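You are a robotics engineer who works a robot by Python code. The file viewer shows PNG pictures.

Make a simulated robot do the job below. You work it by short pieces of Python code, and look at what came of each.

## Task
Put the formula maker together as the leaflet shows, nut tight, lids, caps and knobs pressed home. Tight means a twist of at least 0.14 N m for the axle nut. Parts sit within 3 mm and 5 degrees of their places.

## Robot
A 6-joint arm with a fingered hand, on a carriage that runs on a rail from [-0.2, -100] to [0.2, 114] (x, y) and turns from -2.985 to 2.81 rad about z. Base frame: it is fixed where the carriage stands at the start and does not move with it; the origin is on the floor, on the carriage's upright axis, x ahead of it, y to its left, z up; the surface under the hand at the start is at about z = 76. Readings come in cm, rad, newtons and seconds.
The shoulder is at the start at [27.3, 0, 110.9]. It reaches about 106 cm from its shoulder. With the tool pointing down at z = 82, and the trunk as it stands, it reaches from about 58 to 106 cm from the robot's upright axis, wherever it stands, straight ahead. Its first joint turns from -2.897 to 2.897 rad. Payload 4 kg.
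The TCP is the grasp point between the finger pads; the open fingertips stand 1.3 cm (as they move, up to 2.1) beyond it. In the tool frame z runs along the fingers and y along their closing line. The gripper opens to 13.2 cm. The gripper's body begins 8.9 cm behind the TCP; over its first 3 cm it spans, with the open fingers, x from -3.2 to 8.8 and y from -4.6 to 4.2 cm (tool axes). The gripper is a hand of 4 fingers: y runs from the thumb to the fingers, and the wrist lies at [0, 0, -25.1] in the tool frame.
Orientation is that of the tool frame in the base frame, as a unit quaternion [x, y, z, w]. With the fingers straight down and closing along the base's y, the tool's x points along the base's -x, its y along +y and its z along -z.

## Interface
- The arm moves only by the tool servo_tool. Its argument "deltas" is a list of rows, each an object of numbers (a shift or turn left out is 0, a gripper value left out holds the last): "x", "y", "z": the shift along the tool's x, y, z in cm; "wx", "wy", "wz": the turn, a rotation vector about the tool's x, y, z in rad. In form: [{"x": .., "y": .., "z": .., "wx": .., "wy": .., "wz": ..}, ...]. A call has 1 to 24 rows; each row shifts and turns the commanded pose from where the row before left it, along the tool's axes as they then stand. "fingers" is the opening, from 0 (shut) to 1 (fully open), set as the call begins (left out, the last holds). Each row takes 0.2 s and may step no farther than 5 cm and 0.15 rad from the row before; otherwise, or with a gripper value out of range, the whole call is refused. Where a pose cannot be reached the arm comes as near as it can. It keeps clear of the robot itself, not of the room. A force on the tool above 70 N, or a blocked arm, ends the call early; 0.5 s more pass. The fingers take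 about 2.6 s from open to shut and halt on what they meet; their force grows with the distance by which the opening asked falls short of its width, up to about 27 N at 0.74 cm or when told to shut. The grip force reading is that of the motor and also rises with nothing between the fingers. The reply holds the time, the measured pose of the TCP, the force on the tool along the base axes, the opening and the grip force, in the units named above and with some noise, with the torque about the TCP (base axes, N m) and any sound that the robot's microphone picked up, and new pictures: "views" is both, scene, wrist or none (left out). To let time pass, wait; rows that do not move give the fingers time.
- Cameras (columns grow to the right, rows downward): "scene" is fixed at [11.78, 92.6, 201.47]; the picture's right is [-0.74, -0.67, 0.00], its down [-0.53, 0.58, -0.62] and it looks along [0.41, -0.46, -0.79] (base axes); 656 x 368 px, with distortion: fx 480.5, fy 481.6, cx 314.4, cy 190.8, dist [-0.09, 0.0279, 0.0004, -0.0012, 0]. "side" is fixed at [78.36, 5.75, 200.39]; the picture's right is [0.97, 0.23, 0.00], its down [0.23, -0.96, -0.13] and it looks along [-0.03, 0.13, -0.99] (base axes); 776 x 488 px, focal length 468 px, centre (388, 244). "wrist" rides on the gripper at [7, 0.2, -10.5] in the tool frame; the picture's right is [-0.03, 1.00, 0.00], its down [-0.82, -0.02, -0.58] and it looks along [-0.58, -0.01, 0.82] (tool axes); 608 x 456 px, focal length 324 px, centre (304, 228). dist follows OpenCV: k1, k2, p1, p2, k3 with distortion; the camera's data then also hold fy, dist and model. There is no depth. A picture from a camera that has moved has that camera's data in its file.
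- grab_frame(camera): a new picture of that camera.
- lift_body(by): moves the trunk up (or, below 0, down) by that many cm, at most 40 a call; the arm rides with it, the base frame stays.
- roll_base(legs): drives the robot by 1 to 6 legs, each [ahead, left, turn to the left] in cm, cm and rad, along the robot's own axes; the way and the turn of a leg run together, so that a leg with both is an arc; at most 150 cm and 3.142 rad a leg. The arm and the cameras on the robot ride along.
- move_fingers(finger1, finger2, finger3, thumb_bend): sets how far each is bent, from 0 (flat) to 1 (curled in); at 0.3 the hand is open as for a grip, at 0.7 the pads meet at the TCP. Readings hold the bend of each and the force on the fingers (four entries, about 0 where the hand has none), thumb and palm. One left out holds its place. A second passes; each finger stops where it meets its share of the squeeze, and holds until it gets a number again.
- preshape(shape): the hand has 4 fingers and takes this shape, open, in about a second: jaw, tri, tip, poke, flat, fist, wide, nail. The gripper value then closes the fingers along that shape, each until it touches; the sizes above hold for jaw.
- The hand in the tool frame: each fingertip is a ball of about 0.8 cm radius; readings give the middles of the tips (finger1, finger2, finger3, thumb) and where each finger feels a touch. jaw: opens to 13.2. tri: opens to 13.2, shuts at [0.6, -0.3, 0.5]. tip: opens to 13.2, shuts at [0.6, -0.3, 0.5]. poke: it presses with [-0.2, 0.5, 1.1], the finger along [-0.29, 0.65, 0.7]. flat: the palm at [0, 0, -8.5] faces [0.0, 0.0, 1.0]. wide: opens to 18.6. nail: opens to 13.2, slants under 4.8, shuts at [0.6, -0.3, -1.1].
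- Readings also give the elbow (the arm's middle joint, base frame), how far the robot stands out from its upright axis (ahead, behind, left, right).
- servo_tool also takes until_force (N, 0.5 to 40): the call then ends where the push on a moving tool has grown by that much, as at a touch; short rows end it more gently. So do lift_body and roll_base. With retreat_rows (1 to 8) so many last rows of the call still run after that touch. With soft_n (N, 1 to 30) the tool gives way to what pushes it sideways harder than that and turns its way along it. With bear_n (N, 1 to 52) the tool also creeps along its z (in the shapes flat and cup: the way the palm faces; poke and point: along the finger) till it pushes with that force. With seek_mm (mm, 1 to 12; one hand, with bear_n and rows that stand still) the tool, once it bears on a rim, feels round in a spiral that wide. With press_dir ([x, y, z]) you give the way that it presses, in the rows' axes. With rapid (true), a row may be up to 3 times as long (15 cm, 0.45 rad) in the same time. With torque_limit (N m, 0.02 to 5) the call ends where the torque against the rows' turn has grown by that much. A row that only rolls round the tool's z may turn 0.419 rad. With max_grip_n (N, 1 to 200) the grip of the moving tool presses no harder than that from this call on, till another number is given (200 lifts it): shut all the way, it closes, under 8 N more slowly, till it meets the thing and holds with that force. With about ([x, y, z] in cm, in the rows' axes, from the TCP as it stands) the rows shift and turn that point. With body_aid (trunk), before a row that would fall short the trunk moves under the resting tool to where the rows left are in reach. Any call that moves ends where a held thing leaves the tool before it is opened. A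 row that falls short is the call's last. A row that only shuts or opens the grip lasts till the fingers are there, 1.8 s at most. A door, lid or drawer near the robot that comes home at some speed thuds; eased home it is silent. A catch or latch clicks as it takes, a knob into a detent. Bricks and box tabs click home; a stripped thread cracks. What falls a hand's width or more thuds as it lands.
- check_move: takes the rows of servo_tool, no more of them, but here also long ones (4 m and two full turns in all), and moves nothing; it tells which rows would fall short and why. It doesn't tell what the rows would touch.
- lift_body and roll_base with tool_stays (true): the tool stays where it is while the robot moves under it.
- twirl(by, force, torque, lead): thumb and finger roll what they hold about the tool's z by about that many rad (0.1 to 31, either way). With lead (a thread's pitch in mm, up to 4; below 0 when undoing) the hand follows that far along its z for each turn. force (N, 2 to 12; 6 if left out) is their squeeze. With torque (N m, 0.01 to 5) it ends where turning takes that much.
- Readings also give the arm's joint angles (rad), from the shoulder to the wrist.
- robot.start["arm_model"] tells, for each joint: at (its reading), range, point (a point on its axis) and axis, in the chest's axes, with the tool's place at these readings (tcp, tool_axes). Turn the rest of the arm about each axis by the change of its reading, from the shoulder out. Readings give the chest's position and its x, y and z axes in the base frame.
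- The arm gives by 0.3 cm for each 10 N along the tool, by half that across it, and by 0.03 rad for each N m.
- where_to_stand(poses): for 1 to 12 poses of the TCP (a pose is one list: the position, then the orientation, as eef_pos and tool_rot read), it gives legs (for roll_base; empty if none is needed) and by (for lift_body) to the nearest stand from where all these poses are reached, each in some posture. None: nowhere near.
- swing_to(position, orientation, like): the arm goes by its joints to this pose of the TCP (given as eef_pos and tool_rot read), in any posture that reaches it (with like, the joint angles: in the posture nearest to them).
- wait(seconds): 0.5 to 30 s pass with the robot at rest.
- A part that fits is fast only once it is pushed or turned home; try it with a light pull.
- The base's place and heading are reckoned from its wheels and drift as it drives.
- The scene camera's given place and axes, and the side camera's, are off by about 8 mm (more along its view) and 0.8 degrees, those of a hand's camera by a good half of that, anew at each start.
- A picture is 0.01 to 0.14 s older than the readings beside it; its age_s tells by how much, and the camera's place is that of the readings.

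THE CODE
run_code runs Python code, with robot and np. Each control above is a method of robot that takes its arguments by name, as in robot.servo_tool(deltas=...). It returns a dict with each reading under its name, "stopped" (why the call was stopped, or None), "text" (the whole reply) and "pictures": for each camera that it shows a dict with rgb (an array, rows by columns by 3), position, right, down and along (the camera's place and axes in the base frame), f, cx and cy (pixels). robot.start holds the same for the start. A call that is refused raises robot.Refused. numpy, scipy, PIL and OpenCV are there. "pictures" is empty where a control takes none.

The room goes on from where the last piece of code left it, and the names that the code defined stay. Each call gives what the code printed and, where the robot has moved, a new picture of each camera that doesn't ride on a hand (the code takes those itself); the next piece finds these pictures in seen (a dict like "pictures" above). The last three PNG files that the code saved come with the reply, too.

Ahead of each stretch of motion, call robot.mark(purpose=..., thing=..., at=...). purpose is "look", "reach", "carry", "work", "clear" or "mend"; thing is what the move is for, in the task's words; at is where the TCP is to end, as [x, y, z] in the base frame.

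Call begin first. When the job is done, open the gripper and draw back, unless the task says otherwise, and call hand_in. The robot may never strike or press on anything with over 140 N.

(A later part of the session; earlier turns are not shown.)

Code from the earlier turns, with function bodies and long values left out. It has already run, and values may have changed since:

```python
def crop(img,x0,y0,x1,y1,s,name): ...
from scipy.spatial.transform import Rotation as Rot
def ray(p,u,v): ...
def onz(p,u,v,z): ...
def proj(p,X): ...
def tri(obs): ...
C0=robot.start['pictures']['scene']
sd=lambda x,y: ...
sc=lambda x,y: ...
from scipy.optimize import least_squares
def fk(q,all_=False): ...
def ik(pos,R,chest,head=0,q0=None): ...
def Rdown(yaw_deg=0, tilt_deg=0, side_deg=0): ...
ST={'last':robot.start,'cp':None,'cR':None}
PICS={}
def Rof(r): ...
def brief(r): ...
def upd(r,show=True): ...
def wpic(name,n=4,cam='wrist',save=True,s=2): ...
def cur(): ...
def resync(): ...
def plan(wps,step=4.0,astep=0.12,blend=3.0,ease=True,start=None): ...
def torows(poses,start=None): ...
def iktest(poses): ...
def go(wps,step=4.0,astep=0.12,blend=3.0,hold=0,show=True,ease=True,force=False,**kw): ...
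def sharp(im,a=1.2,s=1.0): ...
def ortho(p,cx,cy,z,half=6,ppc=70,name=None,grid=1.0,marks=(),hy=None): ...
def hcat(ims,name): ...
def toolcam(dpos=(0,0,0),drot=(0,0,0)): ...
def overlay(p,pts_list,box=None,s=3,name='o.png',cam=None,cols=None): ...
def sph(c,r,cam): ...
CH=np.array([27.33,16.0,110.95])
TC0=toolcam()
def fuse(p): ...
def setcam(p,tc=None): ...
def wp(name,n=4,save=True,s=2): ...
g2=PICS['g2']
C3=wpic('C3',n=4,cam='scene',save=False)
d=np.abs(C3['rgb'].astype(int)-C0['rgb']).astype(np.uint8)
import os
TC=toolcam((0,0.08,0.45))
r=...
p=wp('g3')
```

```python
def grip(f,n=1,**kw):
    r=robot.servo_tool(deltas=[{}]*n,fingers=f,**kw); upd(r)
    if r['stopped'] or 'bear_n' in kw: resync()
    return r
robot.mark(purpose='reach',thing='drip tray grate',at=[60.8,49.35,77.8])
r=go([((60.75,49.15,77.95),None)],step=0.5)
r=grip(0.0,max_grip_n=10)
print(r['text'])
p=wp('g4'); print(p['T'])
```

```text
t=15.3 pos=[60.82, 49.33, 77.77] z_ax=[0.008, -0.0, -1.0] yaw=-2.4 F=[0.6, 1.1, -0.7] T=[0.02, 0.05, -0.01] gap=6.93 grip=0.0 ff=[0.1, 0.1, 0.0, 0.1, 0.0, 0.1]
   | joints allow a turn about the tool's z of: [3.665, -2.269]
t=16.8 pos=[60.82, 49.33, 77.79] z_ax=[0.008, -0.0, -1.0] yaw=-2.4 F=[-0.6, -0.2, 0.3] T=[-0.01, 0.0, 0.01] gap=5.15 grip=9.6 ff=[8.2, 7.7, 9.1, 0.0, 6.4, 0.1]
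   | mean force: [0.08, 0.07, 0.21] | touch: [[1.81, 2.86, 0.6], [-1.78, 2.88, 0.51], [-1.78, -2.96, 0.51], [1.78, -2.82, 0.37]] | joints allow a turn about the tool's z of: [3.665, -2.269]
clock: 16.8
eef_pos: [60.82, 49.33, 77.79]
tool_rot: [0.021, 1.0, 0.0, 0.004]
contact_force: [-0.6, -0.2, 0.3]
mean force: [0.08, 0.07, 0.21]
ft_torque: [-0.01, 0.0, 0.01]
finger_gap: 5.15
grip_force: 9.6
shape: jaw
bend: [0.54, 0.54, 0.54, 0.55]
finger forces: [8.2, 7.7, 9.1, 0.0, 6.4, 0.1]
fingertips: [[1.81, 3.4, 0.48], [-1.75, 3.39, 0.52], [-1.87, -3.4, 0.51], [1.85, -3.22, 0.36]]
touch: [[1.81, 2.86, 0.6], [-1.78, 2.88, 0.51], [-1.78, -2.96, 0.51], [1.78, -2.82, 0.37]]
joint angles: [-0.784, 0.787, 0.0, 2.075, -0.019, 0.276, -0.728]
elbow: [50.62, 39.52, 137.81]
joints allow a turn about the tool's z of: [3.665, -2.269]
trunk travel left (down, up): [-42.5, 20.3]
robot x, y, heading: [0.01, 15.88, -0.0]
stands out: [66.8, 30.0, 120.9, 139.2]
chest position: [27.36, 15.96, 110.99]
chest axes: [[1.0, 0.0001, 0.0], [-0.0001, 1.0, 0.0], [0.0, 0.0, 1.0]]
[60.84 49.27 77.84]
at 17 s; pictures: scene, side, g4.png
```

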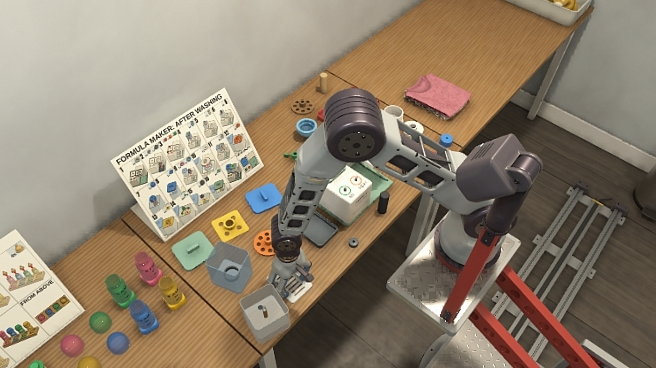

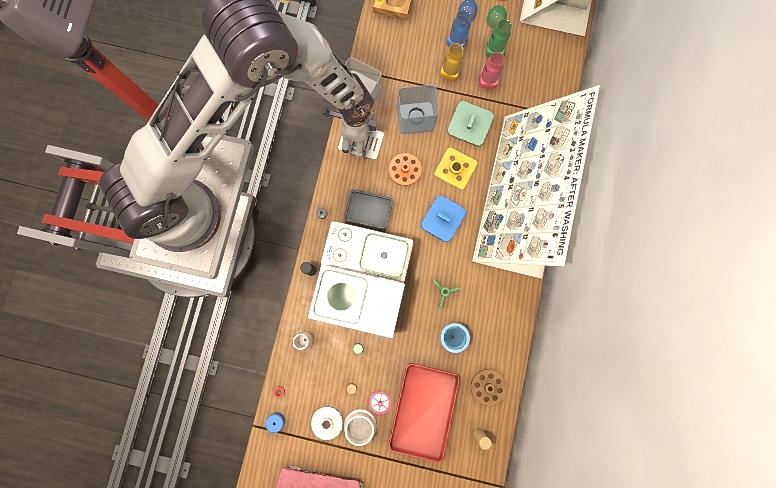

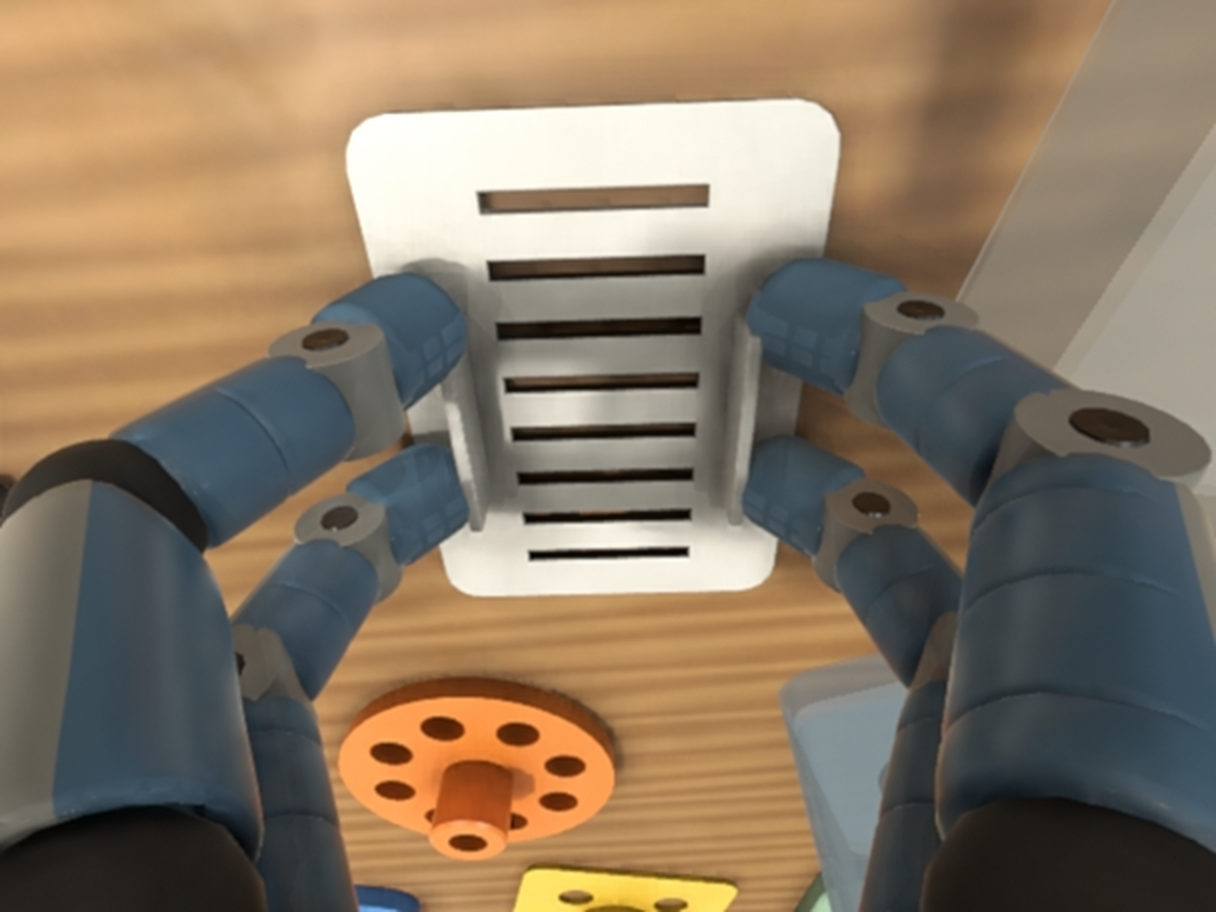

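```python
from scipy.ndimage import map_coordinates, gaussian_filter
def rrect(cx,cy,z,L,W,r,yaw=0,n=160):
    a,b=L/2-r,W/2-r; pts=[]
    segs=[((L/2,-b),(L/2,b)),((a,W/2),(-a,W/2)),((-L/2,b),(-L/2,-b)),((-a,-W/2),(a,-W/2))]
    cs=[(a,b),(-a,b),(-a,-b),(a,-b)]
    k=n//4; kc=max(3,k//5); ks=k-kc
    for i in range(4):
        s,e=np.array(segs[i][0]),np.array(segs[i][1])
        pts+= [s+(e-s)*t for t in np.arange(ks)/ks]
        pts+= [np.array(cs[i])+r*np.array([np.cos(t),np.sin(t)]) for t in i*np.pi/2+np.arange(kc)/kc*np.pi/2]
    P=np.array(pts); c,s=np.cos(np.radians(yaw)),np.sin(np.radians(yaw))
    return np.c_[cx+c*P[:,0]-s*P[:,1],cy+s*P[:,0]+c*P[:,1],np.full(len(P),z)]
def circ(cx,cy,z,r,n=72):
    t=np.arange(n)/n*2*np.pi; return np.c_[cx+r*np.cos(t),cy+r*np.sin(t),np.full(n,z)]
def edge_obs(p,P,search,sign=0,sel=None,thr=4,chan=None):
    """closed curve P. returns idx, target px, normal px. sign>0: brighter outside, <0: brighter inside"""
    uv=proj(p,P); t=np.roll(uv,-1,0)-np.roll(uv,1,0); t/=np.linalg.norm(t,axis=1)[:,None]+1e-9
    nrm=np.c_[t[:,1],-t[:,0]]
    if np.sum(nrm*(uv-uv.mean(0)))<0: nrm=-nrm
    s=np.arange(-search-1,search+1.01,0.25)
    Q=uv[:,None,:]+nrm[:,None,:]*s[None,:,None]
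    img=p['rgb'].astype(float)
    prof=np.stack([np.mean([map_coordinates(img[...,c],[(Q[...,1]-.5+k*t[:,1:2]),(Q[...,0]-.5+k*t[:,0:1])],order=1,mode='nearest') for k in(-.7,0,.7)],0) for c in range(3)],-1)
    g=gaussian_filter(prof,(0,2,0),order=(0,1,0))*4
    if chan is not None: G=(g@np.array(chan,float))*sign
    elif sign: G=g.mean(-1)*sign
    else: G=np.linalg.norm(g,axis=-1)/1.7
    G=G[:,4:-4]; s=s[4:-4]
    j=np.argmax(G,1); ok=(j>0)&(j<len(s)-1); j=np.clip(j,1,len(s)-2); i=np.arange(len(P))
    a,b,c=G[i,j-1],G[i,j],G[i,j+1]; off=s[j]+0.25*0.5*(a-c)/np.minimum(a-2*b+c,-1e-9)
    h,w=img.shape[:2]
    ok&=(b>thr)&(uv[:,0]>3)&(uv[:,0]<w-3)&(uv[:,1]>3)&(uv[:,1]<h-3)
    if sel is not None: ok&=sel
    return i[ok],(uv+nrm*off[:,None])[ok],nrm[ok]
def fit(curves,x0,free,searches=(5,3,2,1.5),prior=None,name=None,box=None,s=4,quiet=False):
    """curves: list of dict(p=pic,f=lambda x:pts,sign,sel=lambda P,x:mask)"""
    x=dict(x0)
    for se in searches:
        obs=[]
        for c in curves:
            P=c['f'](x); sel=c['sel'](P,x) if 'sel' in c else None
            obs.append(edge_obs(c['p'],P,se,c.get('sign',0),sel,c.get('thr',4),c.get('chan')))
        def res(v):
            y=dict(x); y.update(zip(free,v)); out=[]
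            for c,(i,t,n) in zip(curves,obs):
                if len(i): out.append(np.sum((proj(c['p'],c['f'](y)[i])-t)*n,1))
            if prior: out.append([(y[k]-x0[k])/sg for k,sg in prior.items()])
            return np.concatenate(out)
        r=least_squares(res,[x[k] for k in free],loss='cauchy',f_scale=max(0.3,se/5)); x.update(zip(free,r.x))
    if not quiet: print({k:round(float(x[k]),3) for k in free},'n',[len(o[0]) for o in obs],'med',round(float(np.median(np.abs(r.fun))),2))
    if name:
        ims=[]; ps=[]
        for c in curves:
            if not any(c['p'] is q for q in ps): ps.append(c['p'])
        for q in ps:
            L=[c['f'](x) for c in curves if c['p'] is q]; uv=proj(q,np.vstack(L)); h,w=q['rgb'].shape[:2]
            bx=box or (int(max(0,uv[:,0].min()-12)),int(max(0,uv[:,1].min()-12)),int(min(w,uv[:,0].max()+12)),int(min(h,uv[:,1].max()+12)))
            ss=min(12,(900 if len(ps)<2 else 1800/max(len(ps),2.2))/max(bx[2]-bx[0],bx[3]-bx[1]))
            ims.append(overlay(q,L,bx,ss,None))
        hcat(ims,name)
    return x
gr=lambda x:rrect(x['x'],x['y'],x['z'],x['L'],x['W'],x['r'],x['yaw'])
def slot(x,k):
    c,s=np.cos(np.radians(x['yaw'])),np.sin(np.radians(x['yaw'])); d=(k-3.5)*x['pitch']
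    return rrect(x['x']+c*d,x['y']+s*d,x['z'],x['sw'],x['sl'],0.02,x['yaw'],40)
x0=dict(x=60.75,y=49.35,z=76.25,L=11.2,W=8.2,r=0.8,yaw=-2.4,pitch=1.2,sw=0.36,sl=3.95)
cs=lambda p:[dict(p=p,f=gr,sign=-1)]+[dict(p=p,f=lambda x,k=k:slot(x,k),sign=1) for k in range(8)]
F=['x','y','L','W','r','yaw','pitch','sw','sl']
for k in ['g2','g3','g4']: xg=fit(cs(PICS[k]),x0,F,(3,2,1.5))
fit(cs(PICS['g1']),dict(x0,x=61.3,y=42.7,yaw=-6.5),F,(3,2,1.5))
tr=lambda x:rrect(x['x'],x['y'],x['z'],x['L'],x['W'],x['r'],x['yaw'])
xt=dict(x=67.3,y=30.5,z=77.5,L=11.8,W=8.8,r=1.1,yaw=1)
hcat([ortho(PICS['g1'],67.5,30.5,77.5,7,42,hy=6,marks=[tr(xt)]),ortho(PICS['g2'],67.5,30.5,77.5,7,42,hy=6,marks=[tr(xt)]),ortho(PICS['w2'],67.5,30.5,77.5,7,42,hy=6,marks=[tr(xt)])],'a.png')
```

```text
{'x': 60.792, 'y': 49.298, 'L': 11.218, 'W': 8.211, 'r': 0.88, 'yaw': -2.591, 'pitch': 1.196, 'sw': 0.372, 'sl': 3.944} n [85, 40, 40, 40, 27, 15, 17, 22, 12] med 0.15
{'x': 60.747, 'y': 49.359, 'L': 11.168, 'W': 8.179, 'r': 0.853, 'yaw': -2.567, 'pitch': 1.193, 'sw': 0.352, 'sl': 3.93} n [149, 40, 40, 40, 40, 40, 40, 40, 40] med 0.19
{'x': 60.804, 'y': 49.238, 'L': 11.198, 'W': 8.19, 'r': 0.857, 'yaw': -1.962, 'pitch': 1.197, 'sw': 0.352, 'sl': 3.938} n [123, 40, 40, 40, 40, 40, 40, 40, 40] med 0.18
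{'x': 61.337, 'y': 42.752, 'L': 11.265, 'W': 8.243, 'r': 0.869, 'yaw': -6.551, 'pitch': 1.2, 'sw': 0.349, 'sl': 3.941} n [160, 40, 40, 40, 40, 40, 40, 40, 40] med 0.11
at 17 s; pictures: a.png
```

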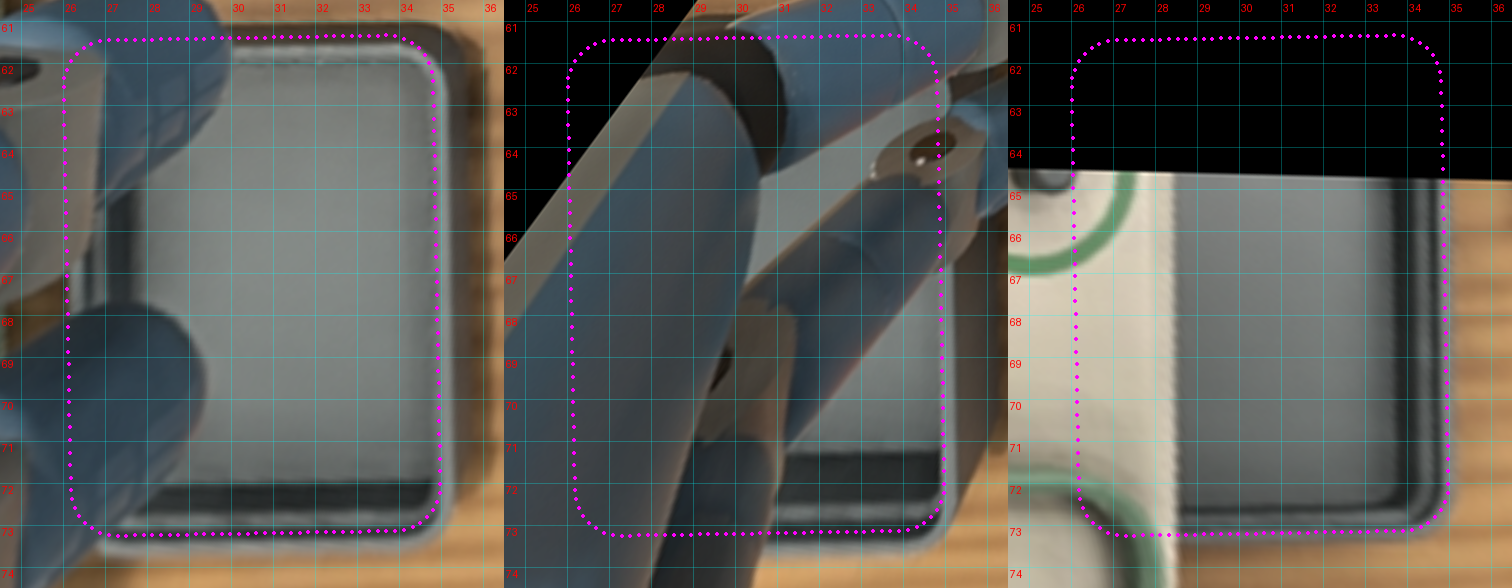

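```python
xt=dict(x=67.43,y=30.8,z=77.7,L=11.8,W=8.8,r=1.1,yaw=1)
xt=fit([dict(p=PICS['g1'],f=tr,sel=lambda P,x:((P[:,1]>30.3)|((P[:,0]>72.5)&(P[:,1]>27.6))|((P[:,0]>66.6)&(P[:,0]<67.7)))),
        dict(p=PICS['g2'],f=tr,sel=lambda P,x:(P[:,1]>31.6)&(P[:,0]>68))],xt,['x','y','z','L','W','yaw','r'],(1.5,1.2,1),name='a.png')
g4=PICS['g4']; Hg=g4['Q'].T@(np.array([xg['x'],xg['y'],76.25])-g4['T']); print('grate in hand',Hg, np.degrees(np.arctan2(-g4['Q'][0,1],g4['Q'][1,1])),xg['yaw'])
robot.mark(purpose='carry',thing='drip tray grate',at=[67.43,30.8,79.4])
r=go([((61,49,82),None),((66,35,83),Rdown(0.0)),((67.43,30.8,81),Rdown(0.6))],step=3,blend=3)
p=wp('g5'); print(p['T'])
```

```text
{'x': 67.424, 'y': 30.745, 'z': 77.601, 'L': 11.714, 'W': 9.043, 'yaw': 0.937, 'r': 1.246} n [97, 32] med 0.04
grate in hand [ 0.04 -0.04  1.59] -2.3845064504052047 -1.962445727997689
t=19.0 pos=[67.59, 30.78, 80.96] z_ax=[0.002, 0.004, -1.0] yaw=0.7 F=[-0.3, 0.2, -0.7] T=[0.0, 0.0, -0.03] gap=5.15 grip=10.0 ff=[8.1, 7.9, 9.2, 0.1, 6.4, 0.0]
   | touch: [[1.86, 2.88, 0.48], [-1.8, 2.83, 0.45], [-1.84, -3.04, 0.47], [1.59, -2.98, 0.47]] | joints allow a turn about the tool's z of: [4.189, -1.745]
[67.6  30.79 81.02]
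at 19 s; pictures: scene, side, a.png, g5.png
```

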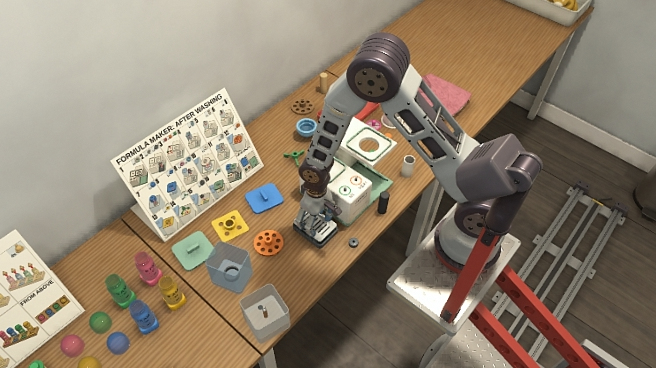

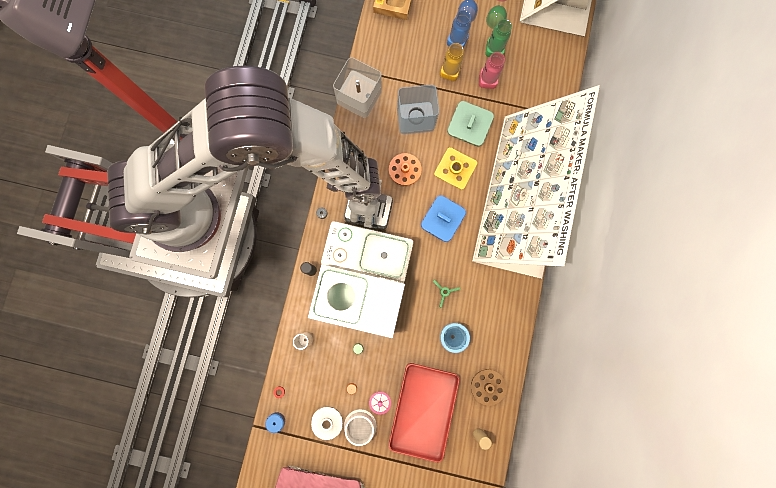

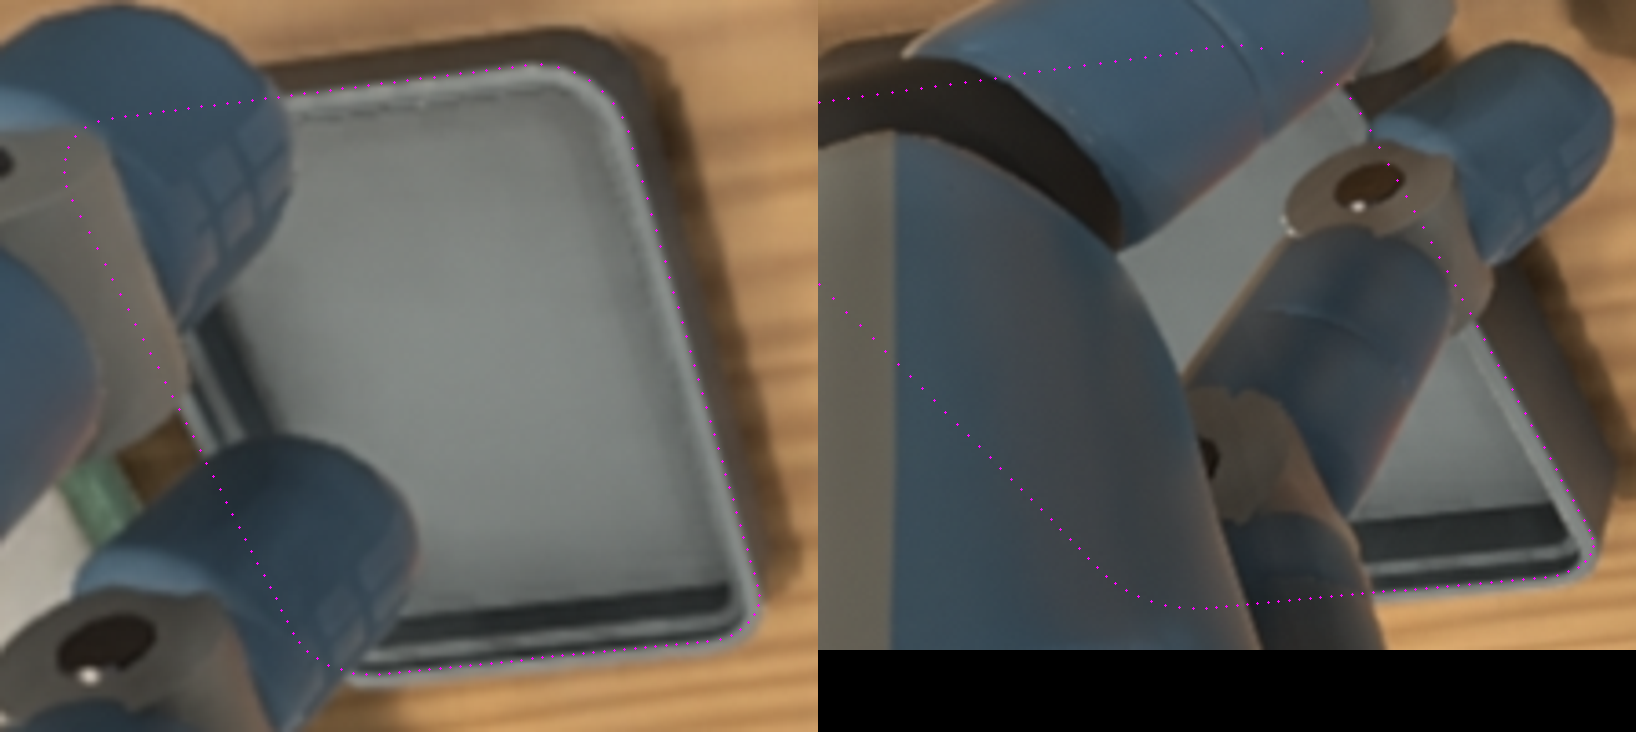

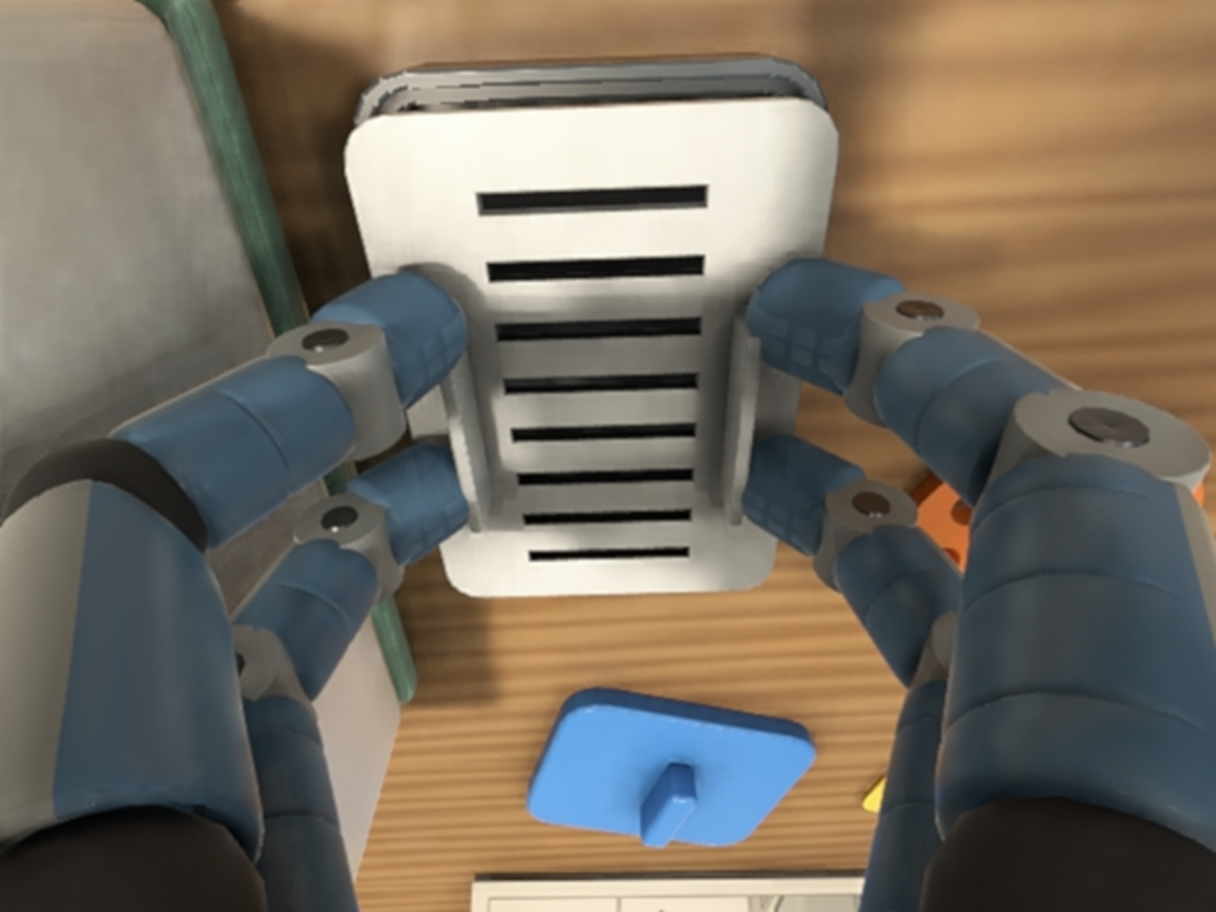

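```python
g5=PICS['g5']
xg5=fit(cs(g5),dict(xg,x=67.55,y=30.75,z=79.45,yaw=1),['x','y','z','yaw'],(3,2,1.5))
xt=dict(x=67.57,y=30.75,z=77.6,L=12.0,W=9.0,r=1.25,yaw=1)
I=ortho(g5,62.5,30.75,77.6,2,150,hy=5.5,marks=[tr(xt),rrect(xg5['x'],xg5['y'],77.6,11.2,8.2,.86,xg5['yaw'])],grid=0.5,name='a.png')
```

```text
{'x': 67.574, 'y': 30.757, 'z': 79.425, 'yaw': 1.299} n [120, 40, 40, 40, 40, 40, 40, 40, 40] med 0.23
at 19 s; pictures: a.png
```

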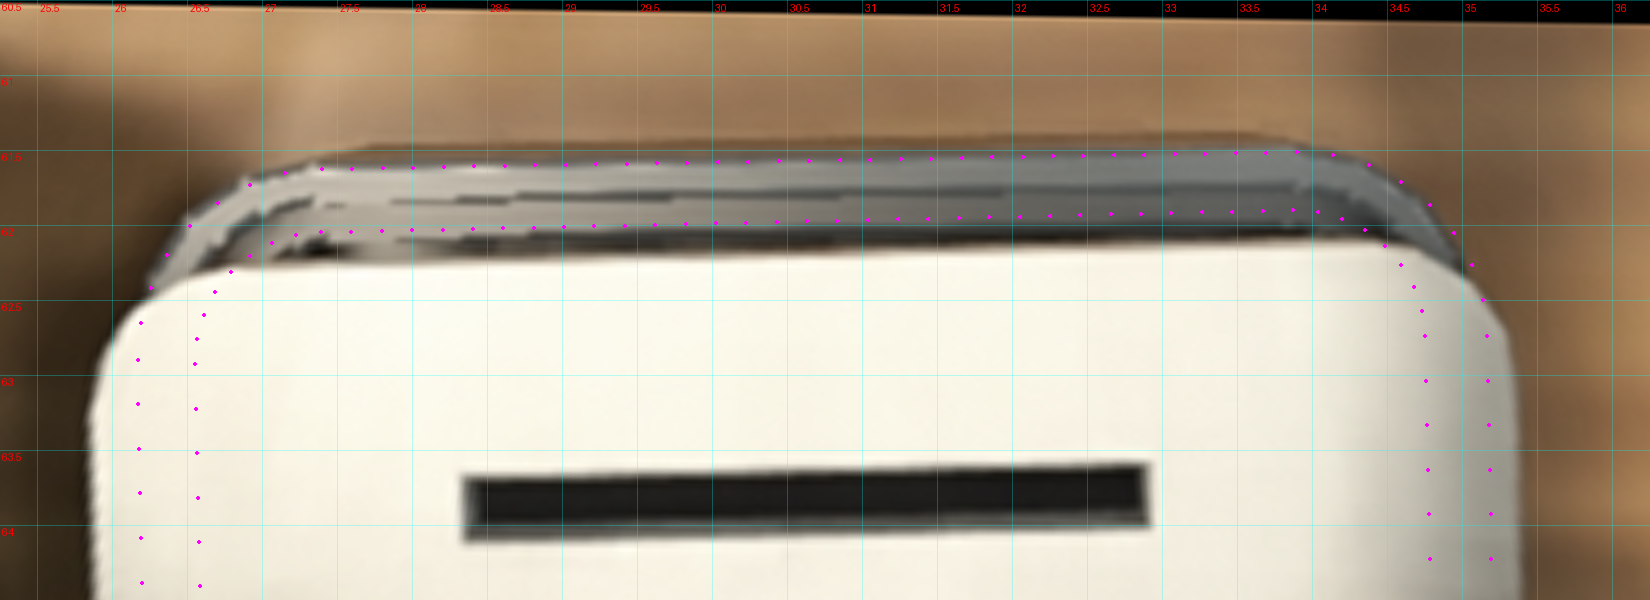

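```python
def rel(d,dR=None,**kw):
    p,R=cur(); return go([(p+np.array(d,float),R if dR is None else dR@R)],**kw)
robot.mark(purpose='carry',thing='drip tray grate',at=[67.57,30.75,79.1])
p0,R0=cur()
r=go([(p0+[0,-0.02,-1.3],None),(p0+[0,-0.02,-2.3],None)],step=[0.5,0.15],blend=0,ease=False,until_force=3)
p=wp('g6'); print(p['T'])
xg6=fit(cs(p),dict(xg5,z=p['T'][2]-1.59),['x','y','z','yaw'],(3,2,1.5))
```

```text
t=21.1 pos=[67.55, 31.01, 79.27] z_ax=[0.004, 0.002, -1.0] yaw=0.7 F=[-0.7, 0.4, 0.8] T=[-0.04, -0.04, -0.02] gap=4.98 grip=10.0 ff=[7.4, 8.0, 10.6, 0.0, 7.3, 0.0] STOP:stopped in row 8: the force on the tool changed by as much as was asked; the commanded pose now lies on the row's line, as far along as the tool got
   | touch: [[1.81, 2.69, 0.46], [-1.84, 2.8, 0.46], [-1.78, -2.97, 0.52], [1.55, -3.02, 0.72]] | joints allow a turn about the tool's z of: [4.189, -1.745] | stopped in row 8: the force on the tool changed by as much as was asked; the commanded pose now lies on the row's line, as far along as the tool got
[67.59 30.94 79.27]
{'x': 67.693, 'y': 30.796, 'z': 77.706, 'yaw': 3.719} n [120, 40, 40, 40, 40, 40, 40, 40, 40] med 0.18
at 21 s; pictures: scene, side, g6.png
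```

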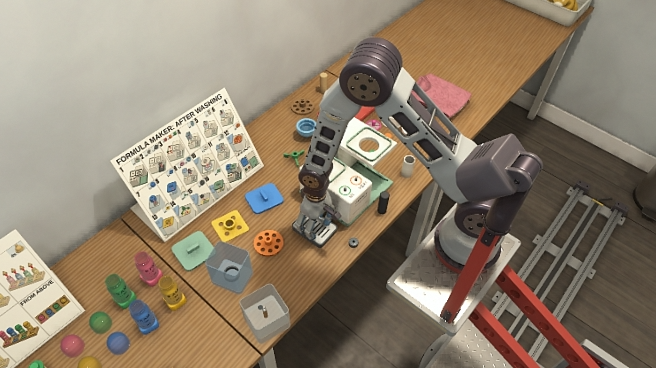

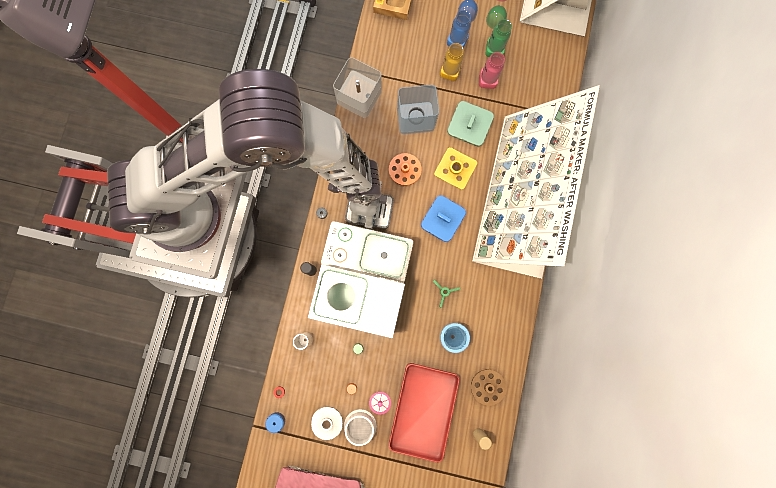

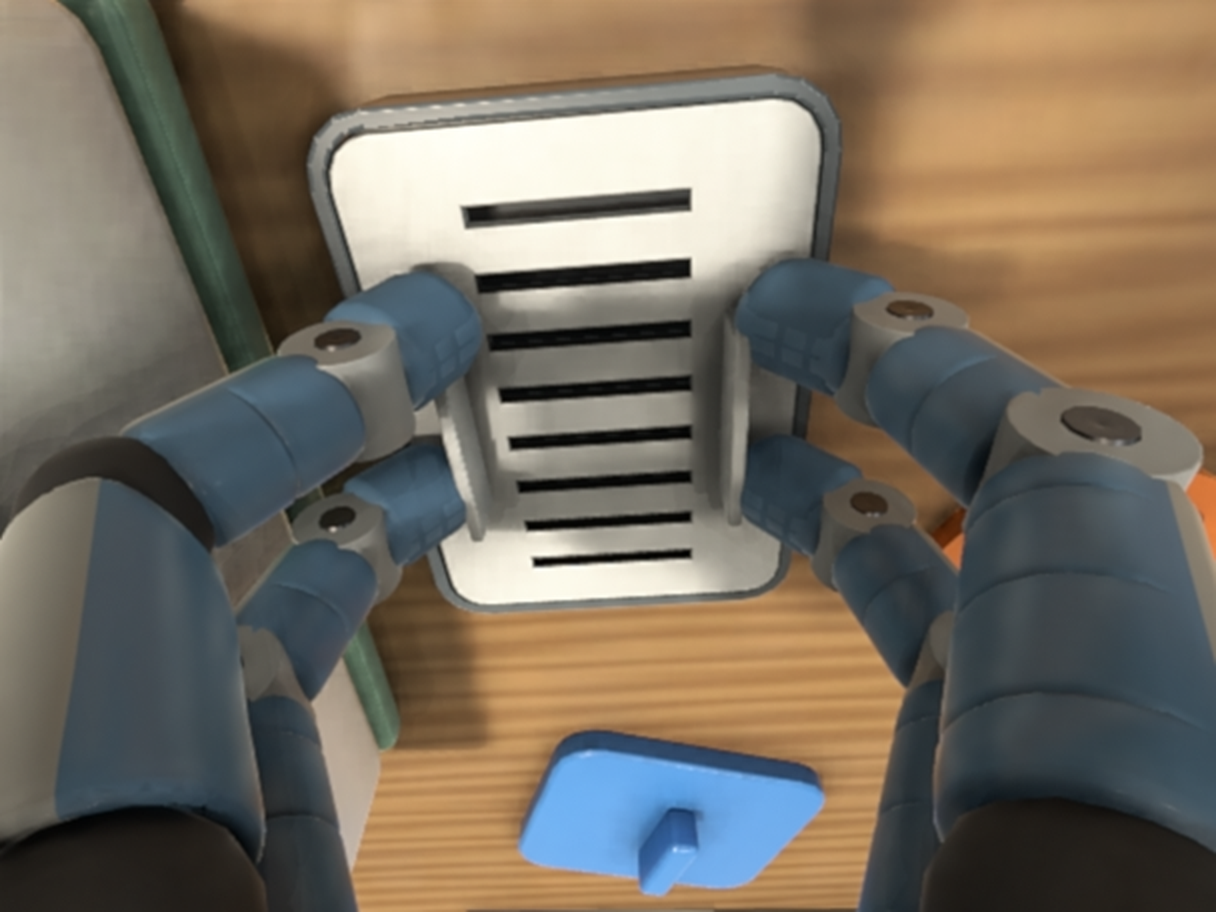

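```python
robot.mark(purpose='clear',thing='drip tray grate',at=[67.6,31.5,84])
r=grip(0.52)
p=wp('g7',save=False); print(p['T'])
xg7=fit(cs(p),dict(xg6),['x','y','z','yaw'],(3,2,1.5))
crop(sharp(p['rgb'],0.5),140,20,440,320,4.5,'a.png')
```

```text
t=23.4 pos=[67.55, 31.01, 79.28] z_ax=[0.002, 0.002, -1.0] yaw=0.7 F=[0.3, 0.4, -0.3] T=[-0.02, -0.01, -0.01] gap=6.94 grip=0.0 ff=[0.0, 0.0, 0.3, 0.0, 0.1, 0.0]
   | mean force: [-0.13, 0.22, 0.49] | joints allow a turn about the tool's z of: [4.189, -1.745]
[67.62 30.95 79.29]
{'x': 67.849, 'y': 30.796, 'z': 77.711, 'yaw': 3.542} n [70, 18, 19, 18, 18, 20, 20, 32, 21] med 0.2
at 23 s; pictures: scene, side, a.png
```

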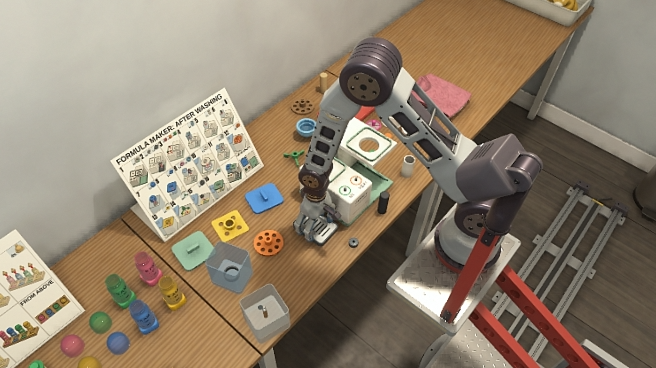

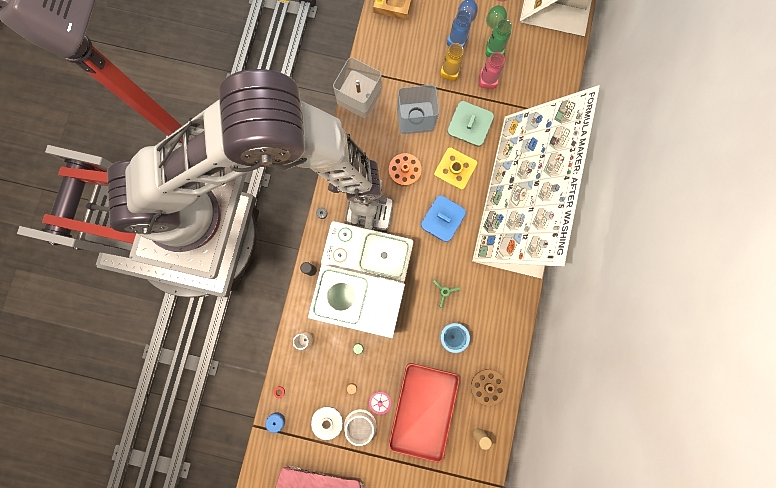

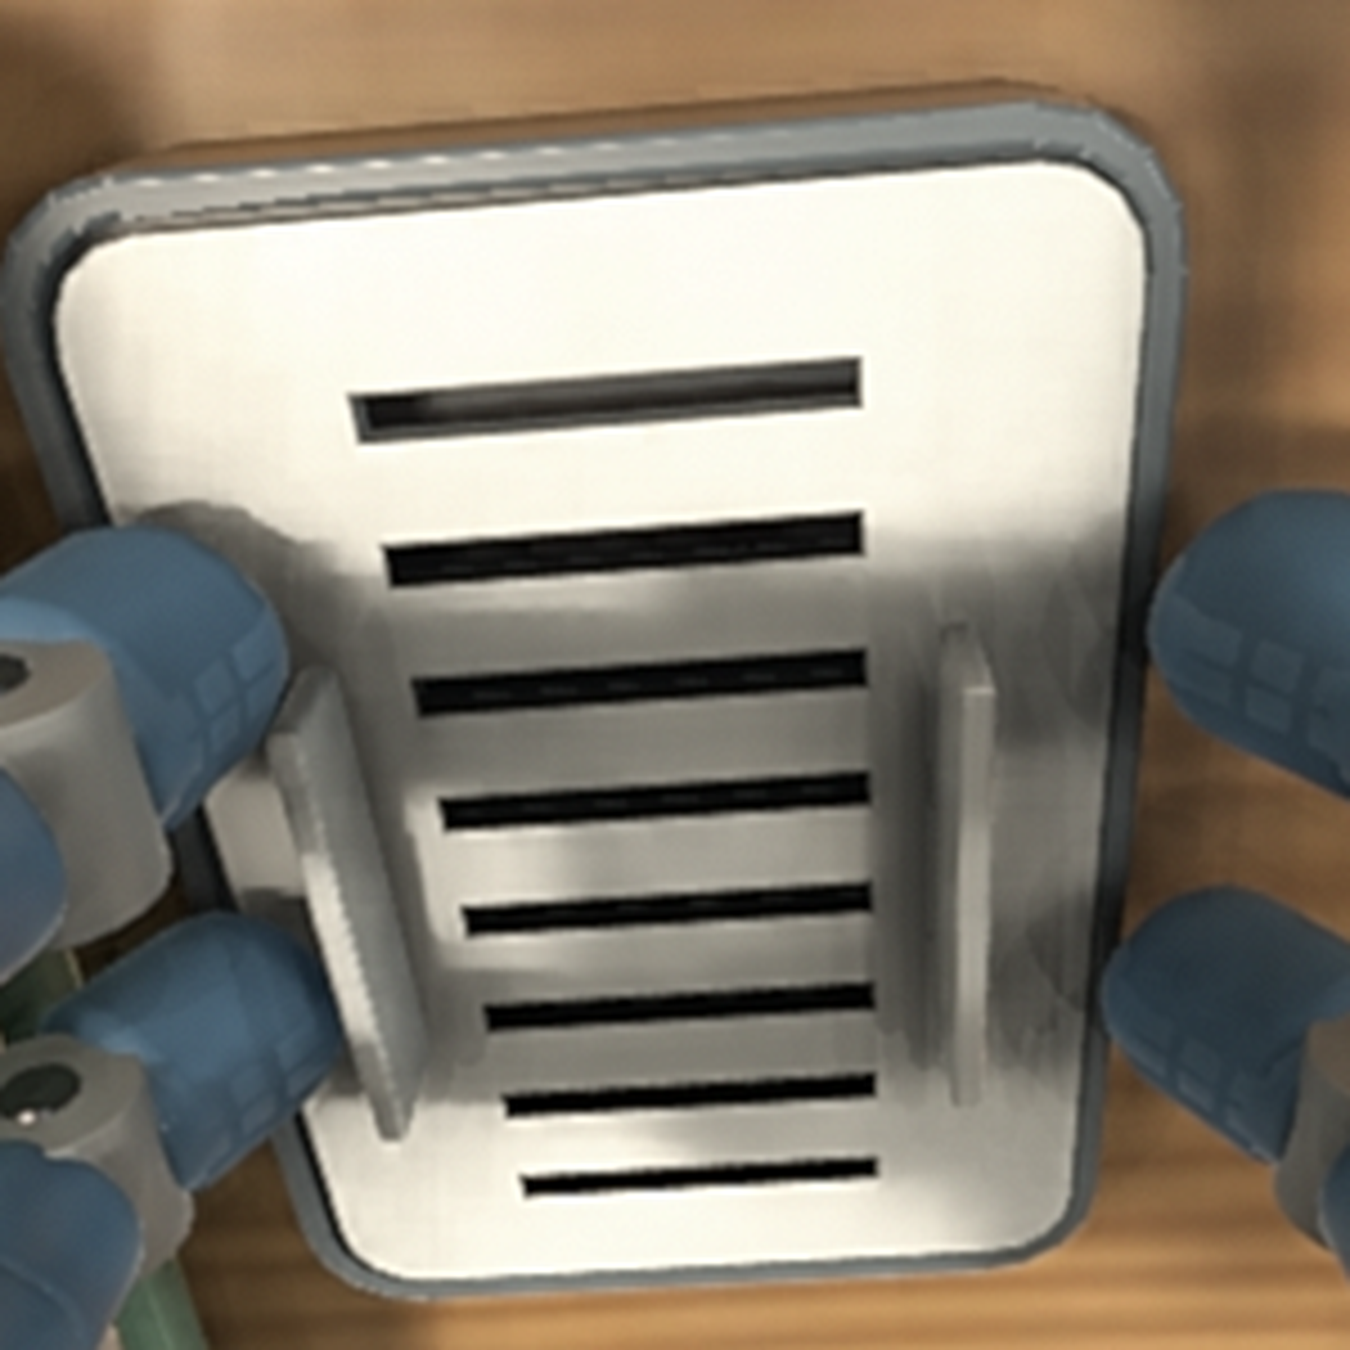

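```python
print(ST['last']['text'])
g7=PICS['g7']
def tilted(P,x): 
    P=P.copy(); P[:,2]+=x['tx']*(P[:,0]-x['x'])+x['ty']*(P[:,1]-x['y']); return P
cs2=lambda p:[dict(p=p,f=lambda x:tilted(gr(x),x),sign=-1)]+[dict(p=p,f=lambda x,k=k:tilted(slot(x,k),x),sign=1) for k in range(8)]
for k,x in(('g3',dict(xg,x=60.75,y=49.36,yaw=-2.5)),('g4',xg),('g6',xg6),('g7',dict(xg6,x=67.7))):
    xx=fit(cs2(PICS[k]),dict(x,tx=0,ty=0),['x','y','z','yaw','tx','ty'],(3,2,1.5))
xt7=fit([dict(p=g7,f=tr)],dict(xt,x=xx['x'],y=xx['y'],yaw=xx['yaw']),['x','y','z','yaw'],(3,2,1.5),name='a.png')
C4=wpic('C4',n=6,cam='scene',save=False); S4=wpic('S4',n=6,cam='side',save=False)
hcat([crop(sharp(C4['rgb'],.5),280,170,360,255,10,'b.png'),crop(sharp(S4['rgb'],.5),325,160,415,250,9.5,'b.png')],'b.png')
```

```text
clock: 23.4
eef_pos: [67.55, 31.01, 79.28]
tool_rot: [-0.006, 1.0, 0.001, 0.001]
contact_force: [0.3, 0.4, -0.3]
mean force: [-0.13, 0.22, 0.49]
ft_torque: [-0.02, -0.01, -0.01]
finger_gap: 6.94
grip_force: 0.0
shape: jaw
bend: [0.49, 0.49, 0.48, 0.49]
finger forces: [0.0, 0.0, 0.3, 0.0, 0.1, 0.0]
fingertips: [[1.78, 4.17, 0.52], [-1.77, 4.28, 0.45], [-1.79, -4.52, 0.45], [1.94, -4.37, 0.56]]
joint angles: [-0.353, 0.717, 0.0, 2.208, 0.007, 0.213, -1.237]
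elbow: [56.51, 26.62, 140.22]
joints allow a turn about the tool's z of: [4.189, -1.745]
trunk travel left (down, up): [-42.5, 20.3]
robot x, y, heading: [0.01, 15.88, -0.0]
stands out: [73.2, 30.0, 120.9, 139.2]
chest position: [27.36, 15.96, 111.0]
chest axes: [[1.0, 0.0001, 0.0], [-0.0001, 1.0, 0.0], [0.0, 0.0, 1.0]]
{'x': 60.765, 'y': 49.358, 'z': 76.22, 'yaw': -2.575, 'tx': 0.001, 'ty': -0.002} n [148, 40, 40, 40, 40, 40, 40, 40, 40] med 0.19
{'x': 60.806, 'y': 49.238, 'z': 76.243, 'yaw': -1.96, 'tx': 0.003, 'ty': -0.001} n [123, 40, 40, 40, 40, 40, 40, 40, 40] med 0.16
{'x': 67.69, 'y': 30.795, 'z': 77.711, 'yaw': 3.73, 'tx': -0.002, 'ty': 0.002} n [120, 40, 40, 40, 40, 40, 40, 40, 40] med 0.17
{'x': 67.708, 'y': 30.808, 'z': 77.936, 'yaw': 3.485, 'tx': -0.018, 'ty': -0.001} n [53, 1, 17, 19, 18, 21, 20, 29, 24] med 0.29
{'x': 67.727, 'y': 30.729, 'z': 77.471, 'yaw': 3.252} n [77] med 0.13
at 23 s; pictures: a.png, b.png
```

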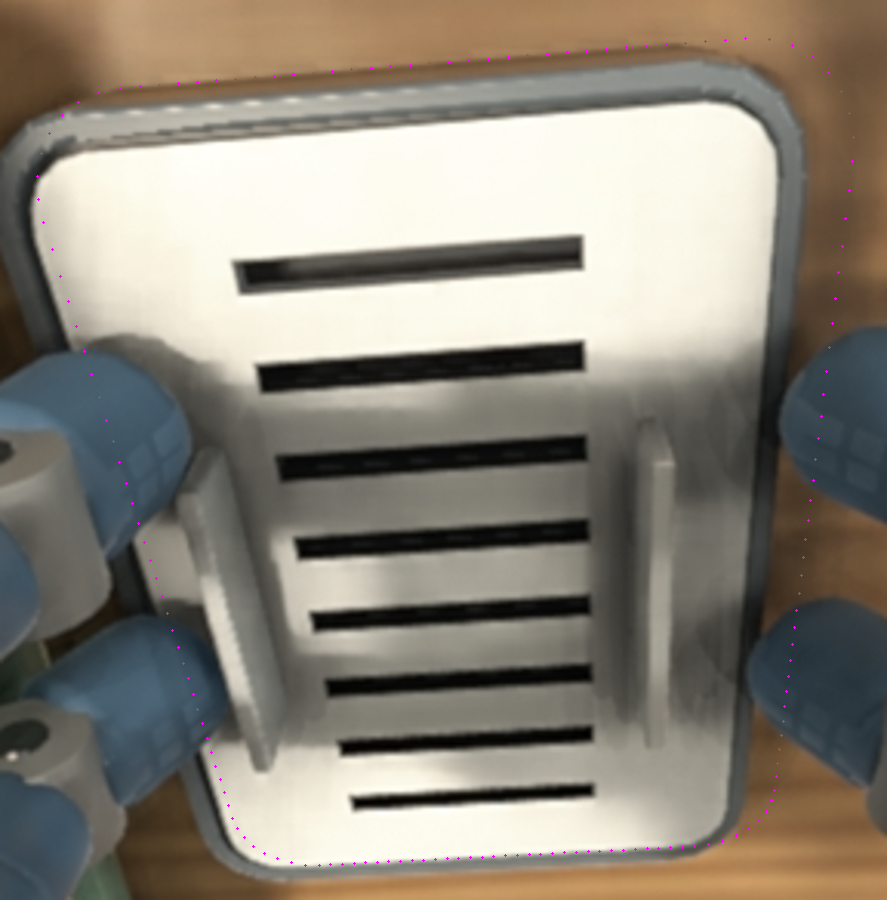

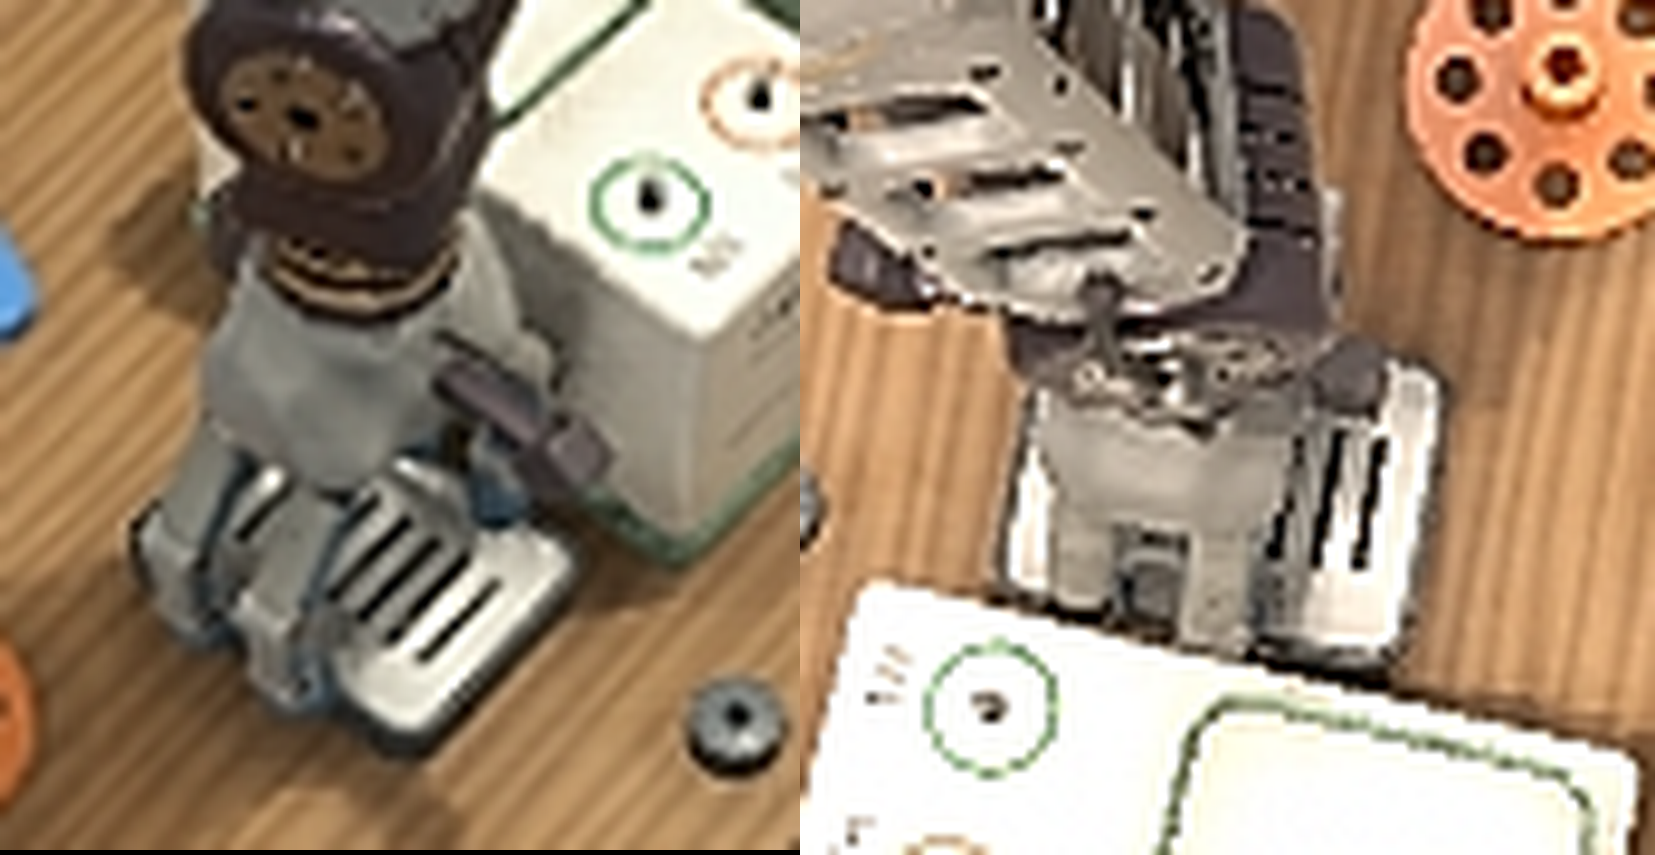

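```python
xx=fit(cs2(g7),dict(xg6,x=67.8,y=30.25,tx=0,ty=0,yaw=3.5),['x','y','z','yaw','tx','ty'],(6,4,3,2,1.5))
xt7=fit([dict(p=g7,f=tr,sel=lambda P,x:(P[:,0]>62.6)&((P[:,1]>29)|(P[:,0]<64.5)))],dict(xt,x=xx['x'],y=xx['y'],z=77.8,yaw=xx['yaw']),['x','y','z','yaw','L'],(3,2,1.5),name='a.png')
overlay(g7,[tr(xt7),gr(xx)],(130,10,440,320),4,'a.png')
```

```text
{'x': 67.88, 'y': 30.305, 'z': 77.708, 'yaw': 3.394, 'tx': 0.001, 'ty': -0.001} n [144, 40, 40, 40, 40, 40, 40, 40, 40] med 0.16
{'x': 67.927, 'y': 30.228, 'z': 77.572, 'yaw': 3.616, 'L': 12.046} n [68] med 0.2
at 23 s; pictures: a.png
```

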